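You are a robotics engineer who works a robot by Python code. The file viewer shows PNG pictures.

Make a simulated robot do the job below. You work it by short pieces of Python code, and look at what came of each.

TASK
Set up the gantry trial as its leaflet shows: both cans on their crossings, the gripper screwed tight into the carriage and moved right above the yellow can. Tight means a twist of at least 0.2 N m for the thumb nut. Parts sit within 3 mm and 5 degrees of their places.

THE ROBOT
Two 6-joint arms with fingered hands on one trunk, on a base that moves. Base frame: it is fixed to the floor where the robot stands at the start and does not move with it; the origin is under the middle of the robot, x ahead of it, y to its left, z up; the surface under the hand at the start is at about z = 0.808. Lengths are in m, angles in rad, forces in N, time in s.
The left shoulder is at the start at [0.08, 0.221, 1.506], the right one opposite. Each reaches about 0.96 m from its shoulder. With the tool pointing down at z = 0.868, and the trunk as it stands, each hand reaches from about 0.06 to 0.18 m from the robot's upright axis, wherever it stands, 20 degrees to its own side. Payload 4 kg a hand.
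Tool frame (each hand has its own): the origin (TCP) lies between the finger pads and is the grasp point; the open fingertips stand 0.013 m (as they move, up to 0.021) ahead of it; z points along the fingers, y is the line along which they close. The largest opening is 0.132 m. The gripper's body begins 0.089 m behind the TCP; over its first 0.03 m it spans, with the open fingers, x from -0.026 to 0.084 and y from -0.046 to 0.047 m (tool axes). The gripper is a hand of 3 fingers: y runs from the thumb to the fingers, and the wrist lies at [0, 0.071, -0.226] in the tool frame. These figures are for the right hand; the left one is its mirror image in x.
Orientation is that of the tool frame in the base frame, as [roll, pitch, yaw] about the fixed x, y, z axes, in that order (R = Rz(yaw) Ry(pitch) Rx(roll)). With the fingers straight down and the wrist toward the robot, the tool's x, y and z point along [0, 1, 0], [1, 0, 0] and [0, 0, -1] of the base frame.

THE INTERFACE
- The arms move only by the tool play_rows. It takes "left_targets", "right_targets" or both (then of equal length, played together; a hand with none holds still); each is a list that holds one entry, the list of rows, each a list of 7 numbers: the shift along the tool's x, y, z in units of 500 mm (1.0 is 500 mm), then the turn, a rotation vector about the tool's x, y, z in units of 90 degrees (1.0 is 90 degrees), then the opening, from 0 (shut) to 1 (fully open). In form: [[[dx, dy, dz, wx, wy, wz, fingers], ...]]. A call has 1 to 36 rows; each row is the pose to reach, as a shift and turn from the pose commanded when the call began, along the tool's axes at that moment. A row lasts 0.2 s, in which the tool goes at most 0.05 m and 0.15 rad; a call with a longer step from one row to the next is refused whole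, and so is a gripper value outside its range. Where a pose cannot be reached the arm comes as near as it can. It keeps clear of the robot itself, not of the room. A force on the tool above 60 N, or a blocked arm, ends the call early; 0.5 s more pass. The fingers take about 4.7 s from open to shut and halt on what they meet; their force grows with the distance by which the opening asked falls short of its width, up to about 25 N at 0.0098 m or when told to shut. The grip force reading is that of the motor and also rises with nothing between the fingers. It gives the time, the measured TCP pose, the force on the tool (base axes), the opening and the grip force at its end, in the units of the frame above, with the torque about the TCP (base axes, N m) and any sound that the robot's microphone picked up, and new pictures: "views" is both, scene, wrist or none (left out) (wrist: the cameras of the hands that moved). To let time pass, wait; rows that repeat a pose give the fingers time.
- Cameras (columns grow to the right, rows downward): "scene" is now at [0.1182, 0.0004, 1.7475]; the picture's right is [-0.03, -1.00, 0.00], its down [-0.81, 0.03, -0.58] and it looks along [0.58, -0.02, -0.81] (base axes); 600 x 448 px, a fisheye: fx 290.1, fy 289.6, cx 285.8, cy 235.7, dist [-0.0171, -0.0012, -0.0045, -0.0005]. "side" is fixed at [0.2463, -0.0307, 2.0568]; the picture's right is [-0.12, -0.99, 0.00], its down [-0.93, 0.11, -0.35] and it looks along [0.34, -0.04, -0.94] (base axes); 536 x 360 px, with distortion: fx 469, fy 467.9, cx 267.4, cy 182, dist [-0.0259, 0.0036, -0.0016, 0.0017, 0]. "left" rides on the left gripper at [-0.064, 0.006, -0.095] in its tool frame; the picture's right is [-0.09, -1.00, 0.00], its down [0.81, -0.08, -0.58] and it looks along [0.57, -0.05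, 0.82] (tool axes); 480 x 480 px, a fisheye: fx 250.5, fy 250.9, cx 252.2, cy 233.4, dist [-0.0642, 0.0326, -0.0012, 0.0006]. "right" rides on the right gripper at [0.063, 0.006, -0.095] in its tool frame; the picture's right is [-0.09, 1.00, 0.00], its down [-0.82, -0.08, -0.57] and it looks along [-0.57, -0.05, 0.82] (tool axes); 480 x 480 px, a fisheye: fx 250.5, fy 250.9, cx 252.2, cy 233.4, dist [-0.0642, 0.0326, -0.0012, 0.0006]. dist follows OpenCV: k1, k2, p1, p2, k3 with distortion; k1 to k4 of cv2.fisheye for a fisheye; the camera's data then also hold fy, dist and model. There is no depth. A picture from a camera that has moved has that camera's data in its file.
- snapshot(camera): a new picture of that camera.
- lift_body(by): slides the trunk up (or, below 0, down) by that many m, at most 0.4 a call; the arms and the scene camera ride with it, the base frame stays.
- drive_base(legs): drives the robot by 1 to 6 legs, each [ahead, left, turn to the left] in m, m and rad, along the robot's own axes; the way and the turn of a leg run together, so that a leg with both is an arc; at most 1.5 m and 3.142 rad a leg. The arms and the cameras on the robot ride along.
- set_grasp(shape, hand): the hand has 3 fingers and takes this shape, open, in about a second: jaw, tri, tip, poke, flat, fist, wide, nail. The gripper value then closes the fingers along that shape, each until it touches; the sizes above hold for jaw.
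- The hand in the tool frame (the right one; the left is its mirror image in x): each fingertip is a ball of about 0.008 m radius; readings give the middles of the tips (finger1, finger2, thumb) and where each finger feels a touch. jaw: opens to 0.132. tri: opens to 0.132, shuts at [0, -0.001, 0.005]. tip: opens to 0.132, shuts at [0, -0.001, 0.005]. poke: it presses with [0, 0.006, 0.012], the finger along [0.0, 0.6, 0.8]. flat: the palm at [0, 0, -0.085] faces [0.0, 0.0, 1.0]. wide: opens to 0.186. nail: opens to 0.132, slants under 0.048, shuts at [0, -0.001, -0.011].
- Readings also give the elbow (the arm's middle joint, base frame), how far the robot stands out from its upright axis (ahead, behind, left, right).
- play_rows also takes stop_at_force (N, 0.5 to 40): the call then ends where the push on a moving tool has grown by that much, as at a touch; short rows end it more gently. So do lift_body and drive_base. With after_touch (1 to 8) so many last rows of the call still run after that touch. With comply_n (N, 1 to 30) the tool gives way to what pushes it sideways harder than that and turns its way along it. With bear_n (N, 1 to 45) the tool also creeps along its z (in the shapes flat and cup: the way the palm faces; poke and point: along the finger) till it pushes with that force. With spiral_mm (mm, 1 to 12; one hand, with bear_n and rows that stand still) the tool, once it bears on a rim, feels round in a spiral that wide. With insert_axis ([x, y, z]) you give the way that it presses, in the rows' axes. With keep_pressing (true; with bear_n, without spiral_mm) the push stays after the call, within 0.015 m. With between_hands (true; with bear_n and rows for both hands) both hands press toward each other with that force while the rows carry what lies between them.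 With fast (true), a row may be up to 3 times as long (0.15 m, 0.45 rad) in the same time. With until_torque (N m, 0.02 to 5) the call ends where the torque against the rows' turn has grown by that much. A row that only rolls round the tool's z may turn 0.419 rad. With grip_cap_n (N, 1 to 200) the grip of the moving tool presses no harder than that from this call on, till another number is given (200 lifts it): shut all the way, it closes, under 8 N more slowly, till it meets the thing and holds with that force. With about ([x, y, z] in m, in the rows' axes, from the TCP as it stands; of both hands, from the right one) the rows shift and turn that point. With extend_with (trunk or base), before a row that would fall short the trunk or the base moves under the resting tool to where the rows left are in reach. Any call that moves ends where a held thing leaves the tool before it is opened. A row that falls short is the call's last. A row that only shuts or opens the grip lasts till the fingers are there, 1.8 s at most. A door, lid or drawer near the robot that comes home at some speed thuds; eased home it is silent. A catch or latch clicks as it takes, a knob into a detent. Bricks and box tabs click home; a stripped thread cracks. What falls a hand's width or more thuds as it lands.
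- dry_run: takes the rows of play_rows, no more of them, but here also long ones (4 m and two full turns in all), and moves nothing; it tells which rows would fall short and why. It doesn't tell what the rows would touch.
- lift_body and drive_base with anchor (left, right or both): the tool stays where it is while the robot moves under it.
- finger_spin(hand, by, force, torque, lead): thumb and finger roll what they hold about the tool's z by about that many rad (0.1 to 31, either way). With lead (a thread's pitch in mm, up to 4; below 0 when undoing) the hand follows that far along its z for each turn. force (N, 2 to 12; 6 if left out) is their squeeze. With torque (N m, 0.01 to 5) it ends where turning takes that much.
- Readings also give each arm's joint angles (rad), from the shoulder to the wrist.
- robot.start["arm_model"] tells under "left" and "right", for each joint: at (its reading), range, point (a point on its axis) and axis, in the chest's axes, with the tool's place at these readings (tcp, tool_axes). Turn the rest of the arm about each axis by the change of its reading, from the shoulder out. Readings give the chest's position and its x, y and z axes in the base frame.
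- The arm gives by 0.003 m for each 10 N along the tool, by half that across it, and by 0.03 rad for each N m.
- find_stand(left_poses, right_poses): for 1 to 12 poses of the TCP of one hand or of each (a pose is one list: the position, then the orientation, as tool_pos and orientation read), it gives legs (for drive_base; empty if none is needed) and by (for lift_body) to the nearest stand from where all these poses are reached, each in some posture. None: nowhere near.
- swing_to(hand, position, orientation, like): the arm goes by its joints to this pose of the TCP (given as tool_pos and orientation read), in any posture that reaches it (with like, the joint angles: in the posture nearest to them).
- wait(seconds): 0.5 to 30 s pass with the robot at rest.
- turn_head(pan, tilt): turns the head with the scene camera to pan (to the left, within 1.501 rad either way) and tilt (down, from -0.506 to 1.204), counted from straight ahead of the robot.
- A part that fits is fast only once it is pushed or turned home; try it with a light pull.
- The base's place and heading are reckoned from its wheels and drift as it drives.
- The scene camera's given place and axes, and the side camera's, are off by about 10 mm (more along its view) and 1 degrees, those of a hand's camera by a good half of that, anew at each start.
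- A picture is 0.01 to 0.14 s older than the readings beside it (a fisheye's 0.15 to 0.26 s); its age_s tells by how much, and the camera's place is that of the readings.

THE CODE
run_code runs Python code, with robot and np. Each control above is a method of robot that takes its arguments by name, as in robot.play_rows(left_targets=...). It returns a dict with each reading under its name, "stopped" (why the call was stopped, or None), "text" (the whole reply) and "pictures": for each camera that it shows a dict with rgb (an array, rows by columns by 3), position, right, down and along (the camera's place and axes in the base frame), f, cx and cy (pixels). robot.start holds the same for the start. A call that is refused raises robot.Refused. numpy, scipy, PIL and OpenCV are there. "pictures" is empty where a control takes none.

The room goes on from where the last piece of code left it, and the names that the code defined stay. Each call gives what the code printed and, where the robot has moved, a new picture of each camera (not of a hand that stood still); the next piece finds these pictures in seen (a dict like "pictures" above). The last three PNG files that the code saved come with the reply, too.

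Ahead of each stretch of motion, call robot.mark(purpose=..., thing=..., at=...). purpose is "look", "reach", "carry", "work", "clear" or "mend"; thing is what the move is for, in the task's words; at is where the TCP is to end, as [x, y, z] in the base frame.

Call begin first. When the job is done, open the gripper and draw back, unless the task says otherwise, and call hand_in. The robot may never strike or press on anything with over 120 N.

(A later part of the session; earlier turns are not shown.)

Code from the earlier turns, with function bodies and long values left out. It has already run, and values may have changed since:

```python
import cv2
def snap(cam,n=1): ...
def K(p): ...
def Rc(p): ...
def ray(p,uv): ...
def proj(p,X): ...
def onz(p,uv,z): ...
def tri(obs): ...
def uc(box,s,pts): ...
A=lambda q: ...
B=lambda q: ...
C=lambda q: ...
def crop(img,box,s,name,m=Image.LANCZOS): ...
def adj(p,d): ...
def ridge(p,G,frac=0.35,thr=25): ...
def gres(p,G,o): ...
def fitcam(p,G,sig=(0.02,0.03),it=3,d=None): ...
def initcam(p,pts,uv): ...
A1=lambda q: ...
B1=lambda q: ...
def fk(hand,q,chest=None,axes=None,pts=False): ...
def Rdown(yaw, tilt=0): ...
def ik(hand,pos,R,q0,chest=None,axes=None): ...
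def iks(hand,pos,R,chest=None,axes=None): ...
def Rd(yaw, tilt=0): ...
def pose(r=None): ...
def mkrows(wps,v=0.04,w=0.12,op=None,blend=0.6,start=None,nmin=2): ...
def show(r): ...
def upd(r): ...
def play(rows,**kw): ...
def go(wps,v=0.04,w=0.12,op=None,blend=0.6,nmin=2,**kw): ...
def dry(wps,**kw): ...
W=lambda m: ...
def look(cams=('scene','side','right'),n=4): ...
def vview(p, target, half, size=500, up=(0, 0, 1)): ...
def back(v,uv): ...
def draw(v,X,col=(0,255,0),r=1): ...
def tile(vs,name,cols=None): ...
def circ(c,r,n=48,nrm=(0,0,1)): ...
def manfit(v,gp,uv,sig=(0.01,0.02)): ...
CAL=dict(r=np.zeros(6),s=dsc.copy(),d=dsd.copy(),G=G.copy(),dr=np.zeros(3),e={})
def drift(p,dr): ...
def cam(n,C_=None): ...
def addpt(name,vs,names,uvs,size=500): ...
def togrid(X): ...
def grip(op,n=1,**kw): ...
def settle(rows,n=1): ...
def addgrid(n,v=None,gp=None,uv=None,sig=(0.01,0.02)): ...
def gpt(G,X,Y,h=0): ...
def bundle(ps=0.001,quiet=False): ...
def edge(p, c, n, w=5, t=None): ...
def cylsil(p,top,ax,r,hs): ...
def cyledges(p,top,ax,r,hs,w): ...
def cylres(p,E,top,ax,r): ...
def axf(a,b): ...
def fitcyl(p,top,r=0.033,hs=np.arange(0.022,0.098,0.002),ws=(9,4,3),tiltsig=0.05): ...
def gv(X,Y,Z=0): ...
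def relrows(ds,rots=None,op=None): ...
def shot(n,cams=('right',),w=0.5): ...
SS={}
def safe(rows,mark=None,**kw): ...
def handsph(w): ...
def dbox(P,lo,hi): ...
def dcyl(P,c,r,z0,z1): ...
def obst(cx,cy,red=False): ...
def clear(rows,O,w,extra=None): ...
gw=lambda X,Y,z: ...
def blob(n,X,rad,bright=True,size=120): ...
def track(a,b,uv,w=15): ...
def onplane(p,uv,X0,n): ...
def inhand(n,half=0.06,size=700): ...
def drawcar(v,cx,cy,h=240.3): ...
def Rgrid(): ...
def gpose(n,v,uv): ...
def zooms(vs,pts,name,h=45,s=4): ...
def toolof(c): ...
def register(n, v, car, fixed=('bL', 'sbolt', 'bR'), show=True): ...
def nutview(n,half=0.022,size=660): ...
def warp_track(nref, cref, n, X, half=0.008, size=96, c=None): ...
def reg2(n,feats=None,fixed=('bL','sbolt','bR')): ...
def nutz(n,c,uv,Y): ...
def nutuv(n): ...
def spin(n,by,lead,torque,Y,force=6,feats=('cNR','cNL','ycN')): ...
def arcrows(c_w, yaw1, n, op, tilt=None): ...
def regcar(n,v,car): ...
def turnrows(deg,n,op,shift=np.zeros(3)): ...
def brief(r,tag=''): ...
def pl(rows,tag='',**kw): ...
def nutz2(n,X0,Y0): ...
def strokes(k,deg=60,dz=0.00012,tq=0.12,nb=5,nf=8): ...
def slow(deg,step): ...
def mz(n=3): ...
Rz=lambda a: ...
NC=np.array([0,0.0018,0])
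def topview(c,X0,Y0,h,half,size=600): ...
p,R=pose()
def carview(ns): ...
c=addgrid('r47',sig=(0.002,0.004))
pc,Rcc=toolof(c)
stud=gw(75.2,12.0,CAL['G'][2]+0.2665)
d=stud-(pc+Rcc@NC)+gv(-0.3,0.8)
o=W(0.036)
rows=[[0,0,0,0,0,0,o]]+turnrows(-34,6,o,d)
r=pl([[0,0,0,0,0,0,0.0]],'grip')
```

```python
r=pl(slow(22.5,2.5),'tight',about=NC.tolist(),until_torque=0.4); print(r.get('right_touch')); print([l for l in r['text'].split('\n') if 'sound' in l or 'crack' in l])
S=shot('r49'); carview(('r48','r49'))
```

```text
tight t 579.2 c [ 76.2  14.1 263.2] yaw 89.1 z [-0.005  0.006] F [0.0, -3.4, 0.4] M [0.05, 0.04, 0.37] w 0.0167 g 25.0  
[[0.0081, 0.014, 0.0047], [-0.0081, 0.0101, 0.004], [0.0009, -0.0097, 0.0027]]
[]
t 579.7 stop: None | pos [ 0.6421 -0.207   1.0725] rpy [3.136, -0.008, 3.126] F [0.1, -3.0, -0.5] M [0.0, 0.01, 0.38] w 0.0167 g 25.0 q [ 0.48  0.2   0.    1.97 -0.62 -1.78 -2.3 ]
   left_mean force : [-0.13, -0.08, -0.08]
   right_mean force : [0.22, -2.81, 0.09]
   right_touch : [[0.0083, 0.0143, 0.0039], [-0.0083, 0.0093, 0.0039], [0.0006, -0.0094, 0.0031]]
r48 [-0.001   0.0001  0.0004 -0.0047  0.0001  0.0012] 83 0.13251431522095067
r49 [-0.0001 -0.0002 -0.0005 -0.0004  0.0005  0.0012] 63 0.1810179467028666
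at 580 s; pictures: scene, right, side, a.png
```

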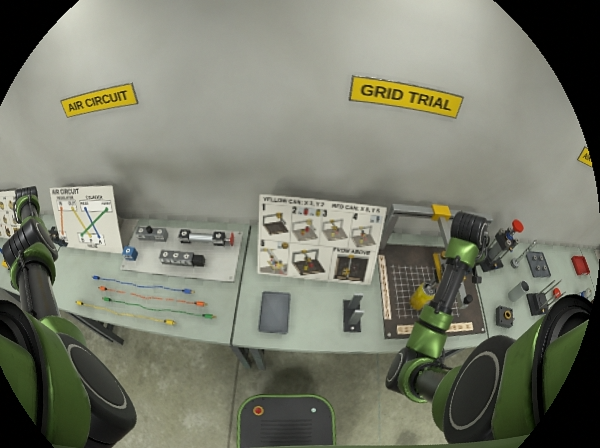

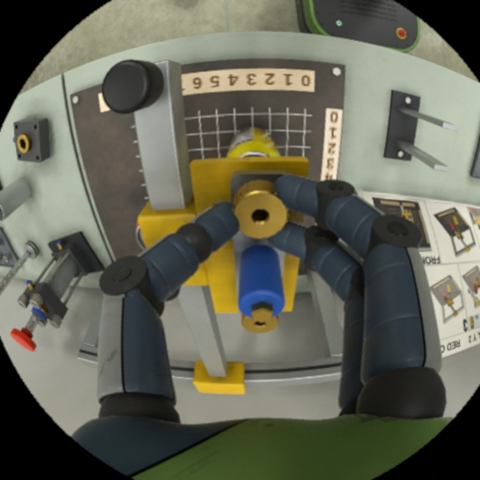

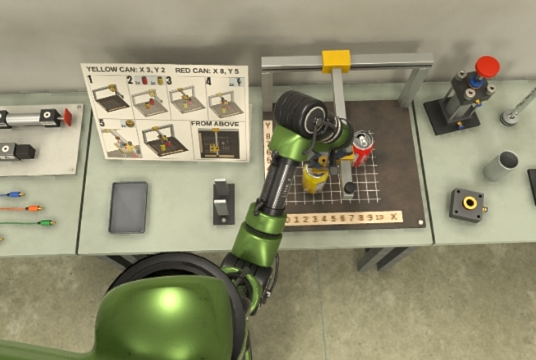

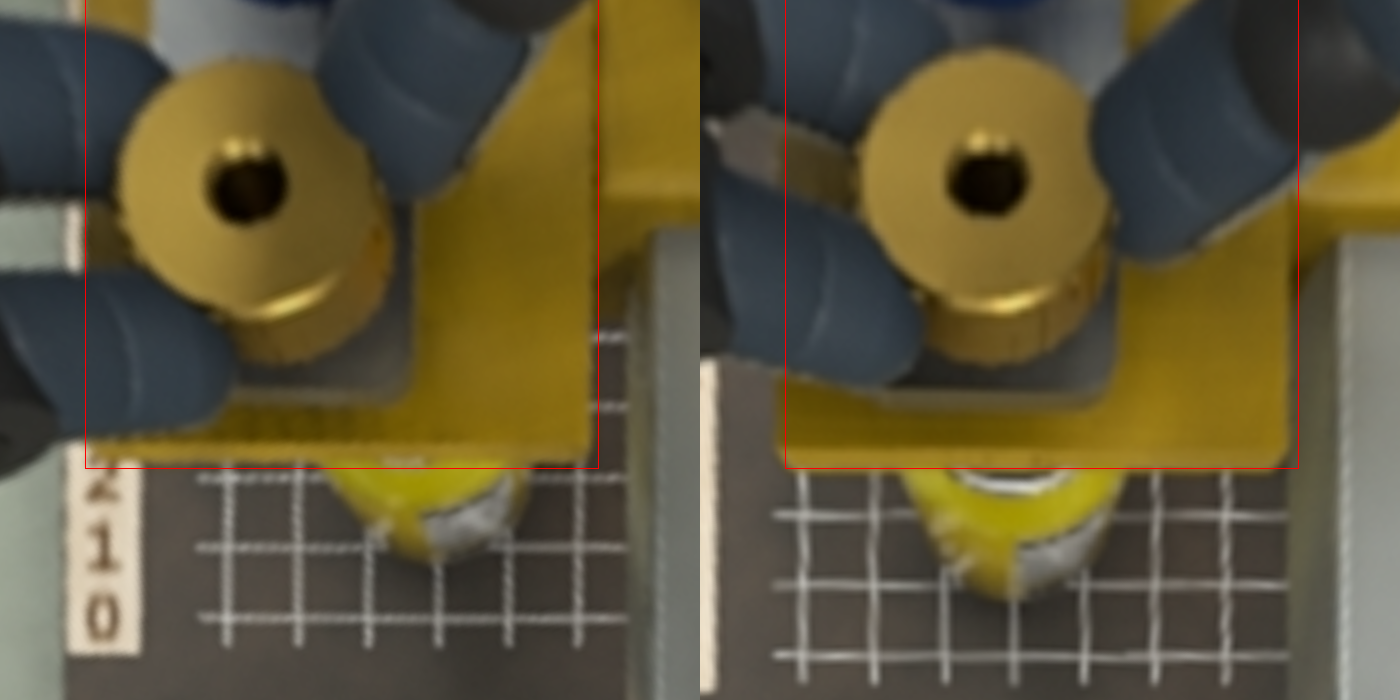

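```python
p,R=pose(); robot.mark(purpose='work',thing='carriage',at=(p+gv(2.8,-3.2)).tolist())
r=pl(relrows([gv(2.8*s,-3.2*s) for s in(0.1,0.35,0.7,0.92,1)],[np.array([0,0,np.radians(1.5)])*s for s in(0.6,1,1,1,1)]),'shift')
S=shot('r50'); carview(('r49','r50'))
```

```text
shift t 581.0 c [ 76.6  11.6 261.9] yaw 90.0 z [-0.007  0.006] F [4.3, 2.1, -0.1] M [0.01, -0.02, 0.21] w 0.0167 g 25.1  
t 581.5 stop: None | pos [ 0.6394 -0.2075  1.0712] rpy [3.136, -0.008, 3.141] F [4.2, 2.0, 0.7] M [0.03, -0.01, 0.23] w 0.0167 g 25.3 q [ 0.49  0.2   0.    1.98 -0.61 -1.77 -2.32]
   left_mean force : [0.19, 0.22, 0.21]
   right_mean force : [4.15, 1.15, 0.03]
   right_touch : [[0.0086, 0.0141, 0.0035], [-0.0085, 0.0103, 0.0043], [0.0009, -0.0085, 0.0036]]
r49 [-0.0001 -0.0002 -0.0005 -0.0004  0.0005  0.0012] 63 0.1810179467028666
r50 [ 0.0004  0.0008 -0.0007 -0.0026  0.0014  0.    ] 60 0.20983637550843992
at 582 s; pictures: scene, side, a.png
```

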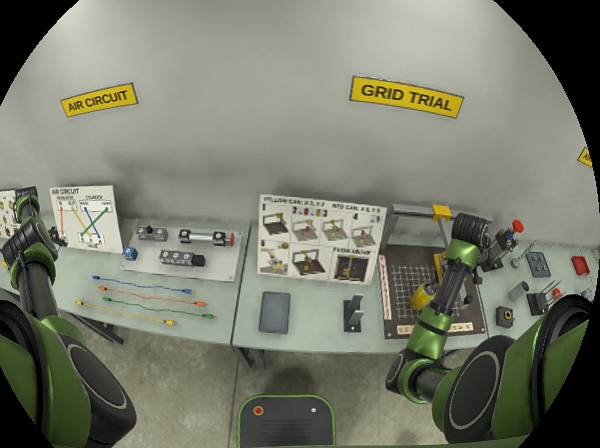

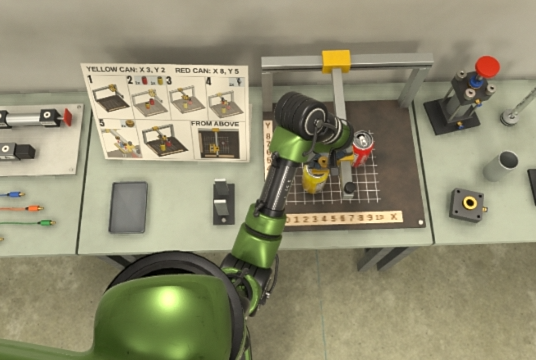

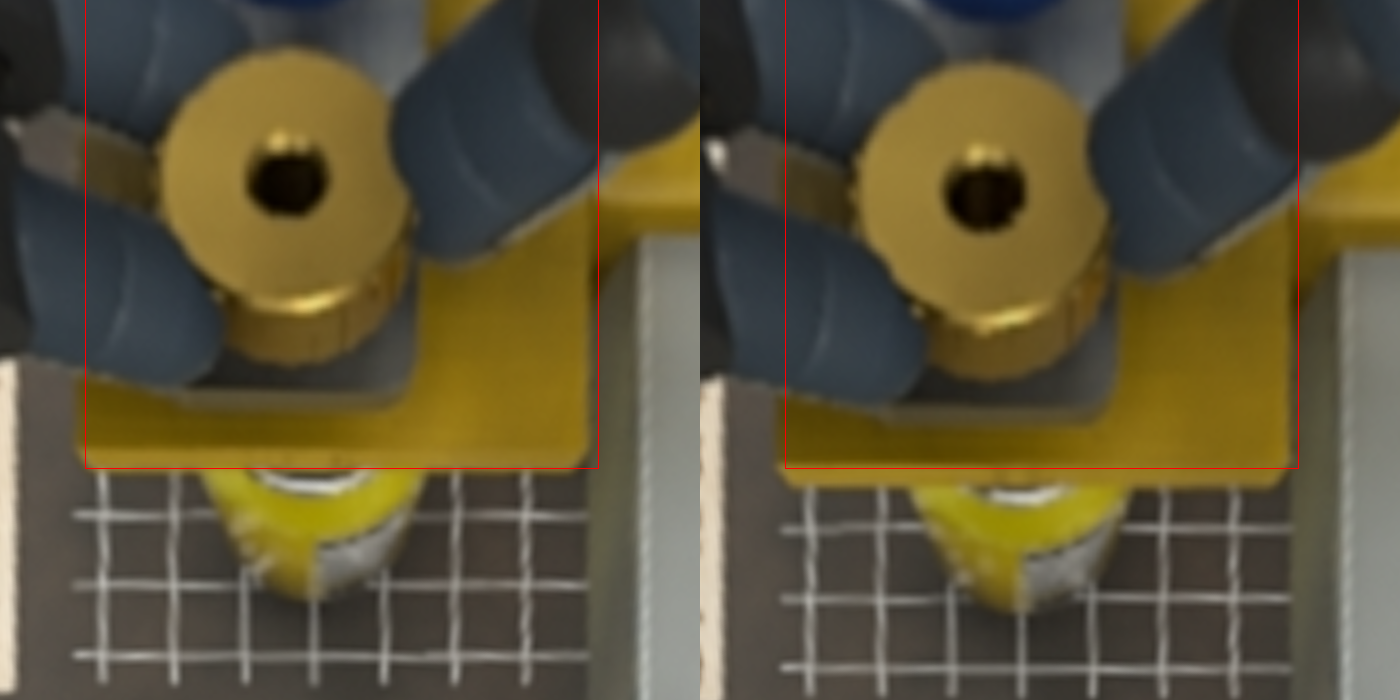

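```python
r=pl(relrows([gv(2.2*s,-0.6*s) for s in(0.3,0.7,0.92,1)]),'shift')
S=shot('r51'); carview(('r50','r51'))
```

```text
shift t 582.4 c [ 78.4  11.5 263. ] yaw 90.0 z [-0.007  0.007] F [4.0, 4.1, 0.4] M [0.04, 0.0, 0.21] w 0.0167 g 25.0  
t 582.9 stop: None | pos [ 0.6391 -0.2094  1.0722] rpy [3.135, -0.005, -3.141] F [4.7, 3.8, 0.3] M [0.03, -0.03, 0.21] w 0.0167 g 25.3 q [ 0.5   0.2   0.    1.98 -0.61 -1.76 -2.32]
   left_mean force : [0.02, 0.26, -0.01]
   right_mean force : [4.47, 3.6, 0.08]
   right_touch : [[0.0081, 0.0151, 0.0048], [-0.0078, 0.011, 0.0039], [0.0009, -0.0084, 0.0034]]
r50 [ 0.0004  0.0008 -0.0007 -0.0026  0.0014  0.    ] 60 0.20983637550843992
r51 [-0.0007  0.0014 -0.0005 -0.0008 -0.0011  0.0019] 59 0.18891394764903727
at 583 s; pictures: scene, side, a.png
```

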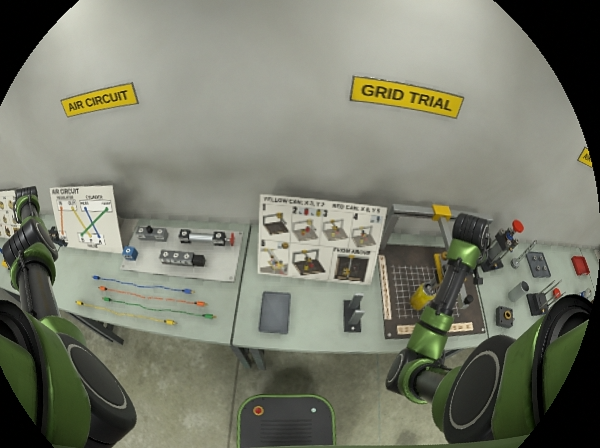

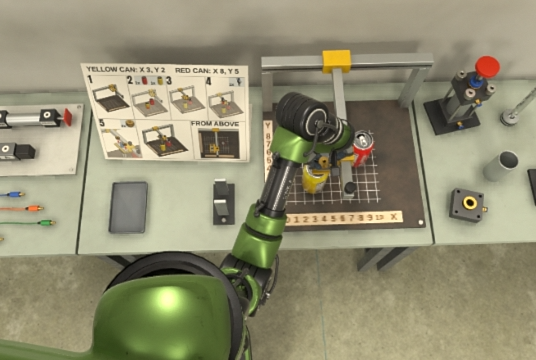

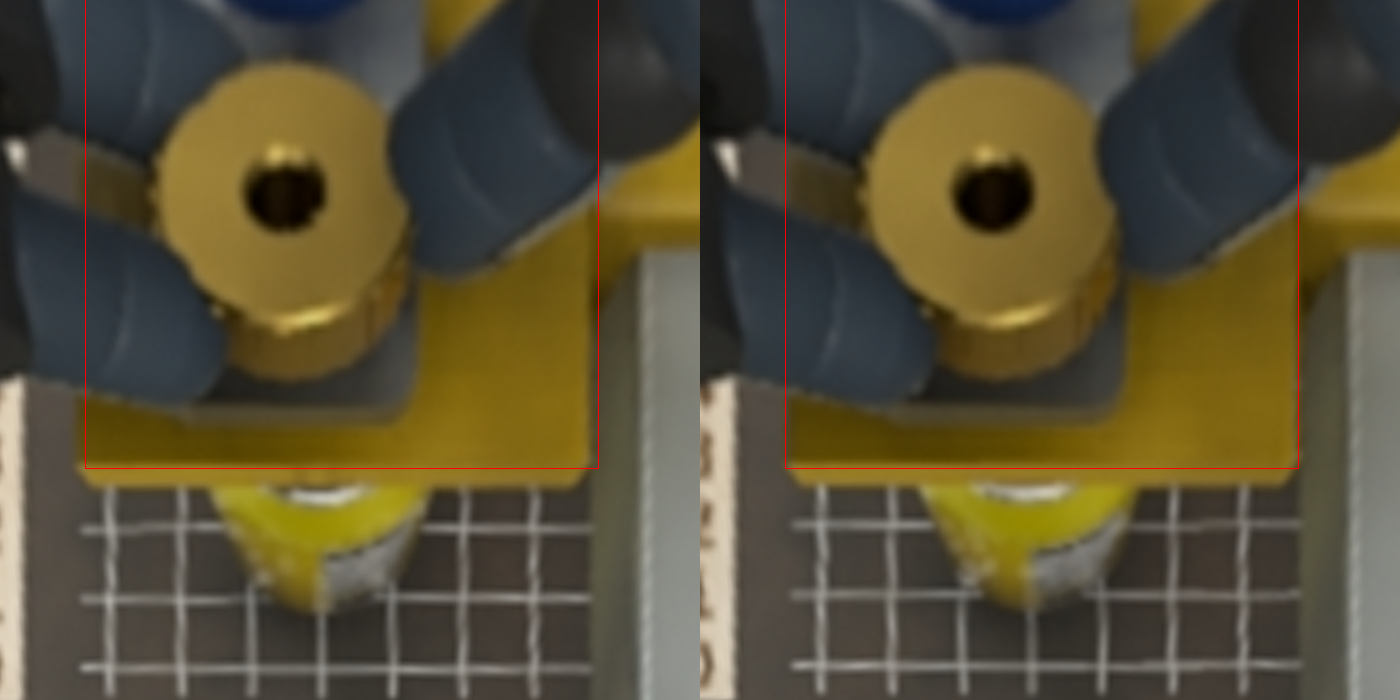

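```python
p,R=pose(); pe=np.array([0.535,-0.17,1.13]); Re=Rd(90,15)
robot.mark(purpose='clear',thing='carriage',at=pe.tolist())
r=pl([[0,0,0,0,0,0,W(0.042)]],'open')
p,R=pose()
rows=mkrows([(p+[-0.004,0,0.04],R,0.02),(pe,Re)],v=0.035)
for r_ in rows[3:]: r_[6]=W(0.09)
r=safe(rows)
S=shot('r52',('right','scene','side'),w=1.0); c=addgrid('r52',sig=(0.002,0.005))
v52=vview(c,gw(110,55,0.98),0.16,1400)
for XY in((3,2),(8,5)):
    t=gpt(CAL['G'],*XY,0.1205); draw(v52,circ(t,0.027,32)); draw(v52,circ(t-[0,0,0.111],0.033,32))
for Y in(-42,42): draw(v52,circ(CAL['G'][:3]+gv(76.2,50.8+Y,266.4),0.0127,24),(255,0,0))
draw(v52,[CAL['G'][:3]+gv(76.2+X,50.8+Y,241.3) for X in(-26,35.5) for Y in(-60,60)]+[CAL['G'][:3]+gv(76.2,50.8,288.5)],(255,0,0),2)
tile([v52],'a.png')
```

```text
open t 585.0 c [ 78.7  11.1 262.8] yaw 90.3 z [-0.006  0.006] F [-0.2, 0.4, 0.1] M [0.0, -0.01, 0.03] w 0.0438 g 0.1  
t 587.2 stop: None | pos [ 0.5339 -0.1697  1.1323] rpy [3.139, 0.265, 3.133] F [-0.5, 1.0, 1.1] M [-0.02, -0.03, 0.03] w 0.0886 g 0.1 q [ 0.66 -0.11  0.    2.52 -0.4  -1.76 -2.34]
   right joints allow a turn about the tool's z of : [0.349, -0.698]
t 588.2 stop: None | pos [ 0.5341 -0.1695  1.1322] rpy [3.141, 0.263, 3.133] F [0.2, -0.4, 0.4] M [-0.01, 0.03, 0.01] w 0.0886 g 0.1 q [ 0.66 -0.11  0.    2.52 -0.4  -1.76 -2.34]
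   left_mean force : [-0.11, 0.07, 0.07]
   right_mean force : [0.0, -0.08, -0.03]
r52 [-0.0009 -0.0002 -0.0016 -0.0004  0.0037 -0.    ] 182 0.1840044040663801
at 588 s; pictures: scene, right, side, a.png
```

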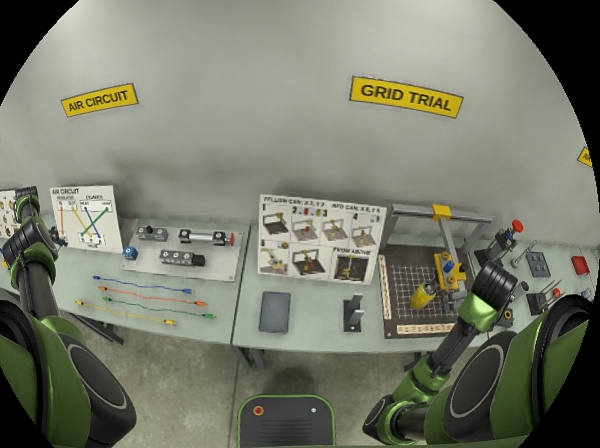

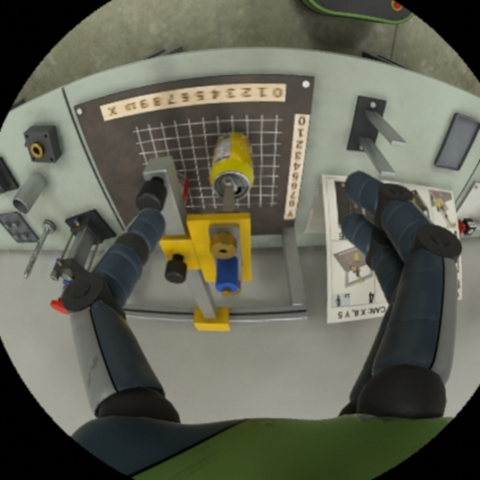

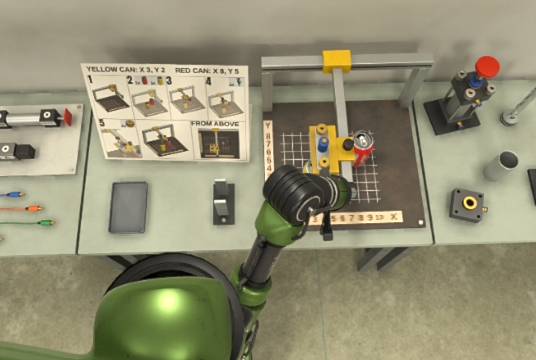

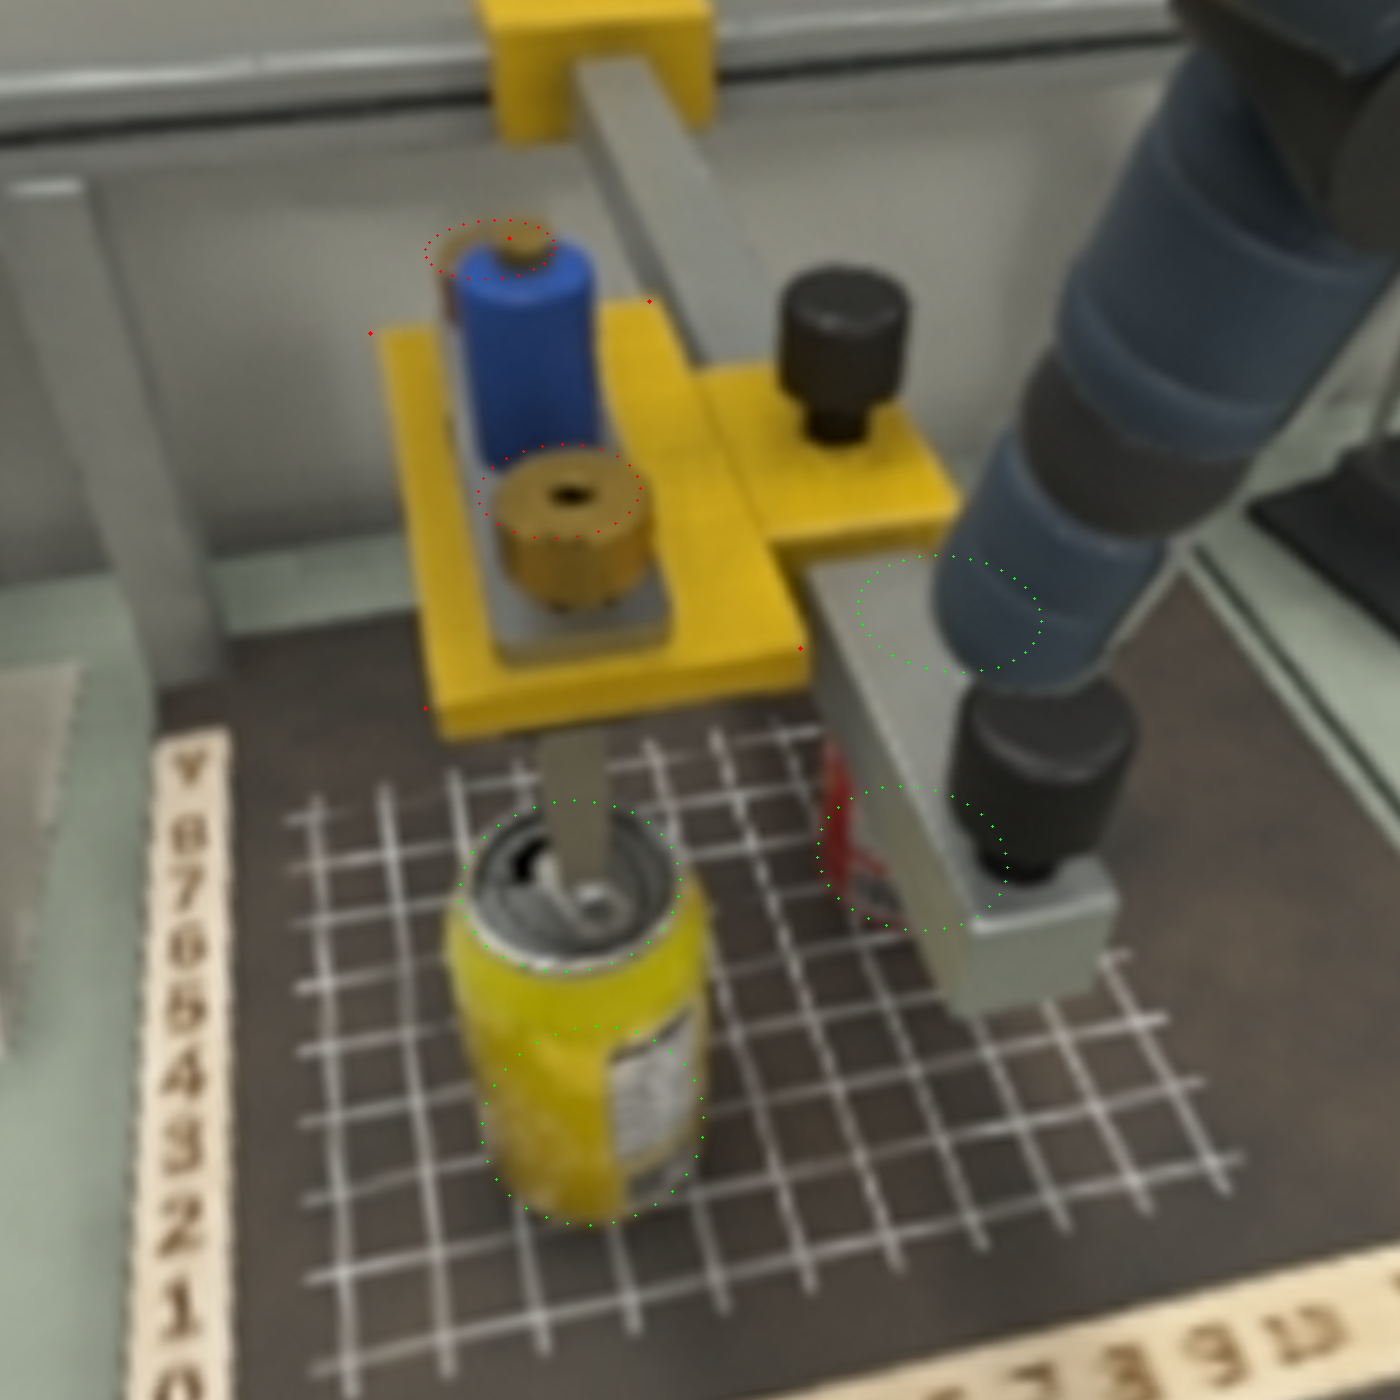

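```python
CAL['X']['nutN2']=CAL['G'][:3]+gv(76.9,8.05,266.4)
c,sh=register('r52',v52,dict(cNR=(808,646),cNL=(438,707),cFR=(657,299),nutN2=(572,492)),fixed=('bL','bR','sbolt'))
print('carriage centre from hand camera',np.array([76.9,50.1])+sh)
for a,uv,h in(('cNR',(808,646),241.3),('cNL',(438,707),241.3),('cFR',(657,299),241.3),('cFL',(377,335),241.3),('nutN',(572,492),266.4),('top',(522,236),288.5),('can',(573,879),120.5)):
    print(a,togrid(onz(c,back(v52,uv),CAL['G'][2]+h/1000)[0]))
def sidecam(S): q=dict(cam('d18')); q['rgb']=S['side']['rgb']; return q
def shift(Sa,Sb,X0,Y0,h,half):
    a=topview(sidecam(Sa),X0,Y0,h,half,200)[0].astype(np.float32); b=topview(sidecam(Sb),X0,Y0,h,half,200)[0].astype(np.float32)
    g=lambda im:cv2.GaussianBlur(im[...,0]+im[...,1]*0.5-im[...,2],(0,0),2)
    M=np.eye(2,3,dtype=np.float32); q,M=cv2.findTransformECC(g(a),g(b),M,cv2.MOTION_TRANSLATION); return np.round(M[:,2]*[1,-1]*half/100,2),round(q,3)
for n in('r24','r38','r51','r52'):
    if 'side' in SS[n]: print(n,'X slide',shift(SS['r18'],SS[n],135,290,250,50),'Y carriage',shift(SS['r18'],SS[n],130,55,243,32),'red can',shift(SS['r18'],SS[n],210,127,121,22))
ims=[]
for n in('r18','r52'):
    im,f=topview(sidecam(SS[n]),120,70,241.3,110,700); cv2.rectangle(im,f(76.2-26,50.8-60),f(76.2+35.5,50.8+60),(255,0,0),1); ims.append(im)
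tile(ims,'a.png')
```

```text
reg [-0.02 -0.03 -1.4   0.04  1.97 -0.51  0.72  0.57] [-0.3 -0.1 -0.3 -0.9 -0.8  0.5 -1.3 -1.4  0.3 -0.   0.4  0.6  0.2  1.4]
carriage centre from hand camera [77.6198 50.6663]
cNR [112.6609  -8.8942 241.3   ]
cNL [ 51.7624  -9.4154 241.3   ]
cFR [113.1651 111.1927 241.3   ]
cFL [ 51.2659 109.5368 241.3   ]
nutN [ 77.599    7.7071 266.4   ]
top [ 77.9097  51.0629 288.5   ]
can [ 76.7417  51.396  120.5   ]
r24 X slide (array([ 0.  , -0.11]), 1.0) Y carriage (array([0.27, 0.24]), 0.994) red can (array([ 0.01, -0.02]), 0.999)
r38 X slide (array([-0.88,  0.03]), 1.0) Y carriage (array([-0.65,  0.92]), 0.99) red can (array([0.01, 0.  ]), 1.0)
r52 X slide (array([-0.2 , -0.14]), 0.999) Y carriage (array([0.07, 0.71]), 0.99) red can (array([ 0.01, -0.01]), 0.999)
at 588 s; pictures: a.png
```

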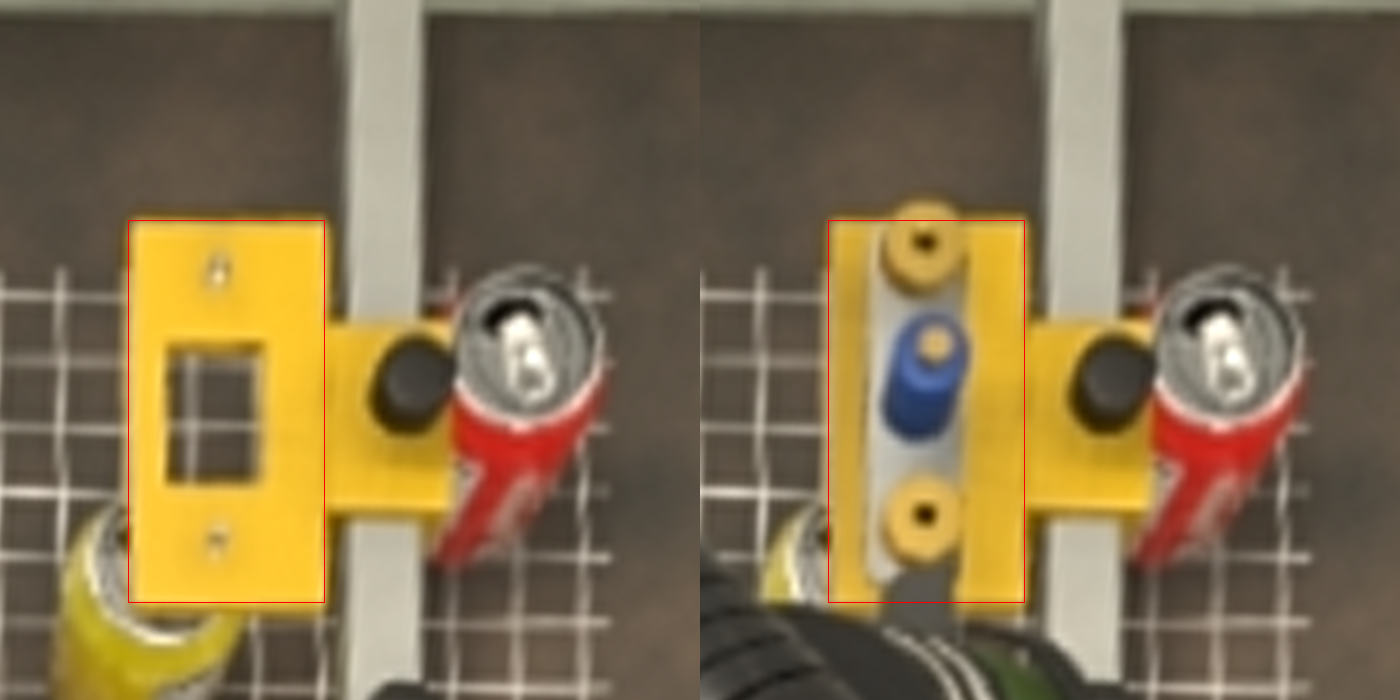

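Request:
hand_in()

```text
Handed in.
```

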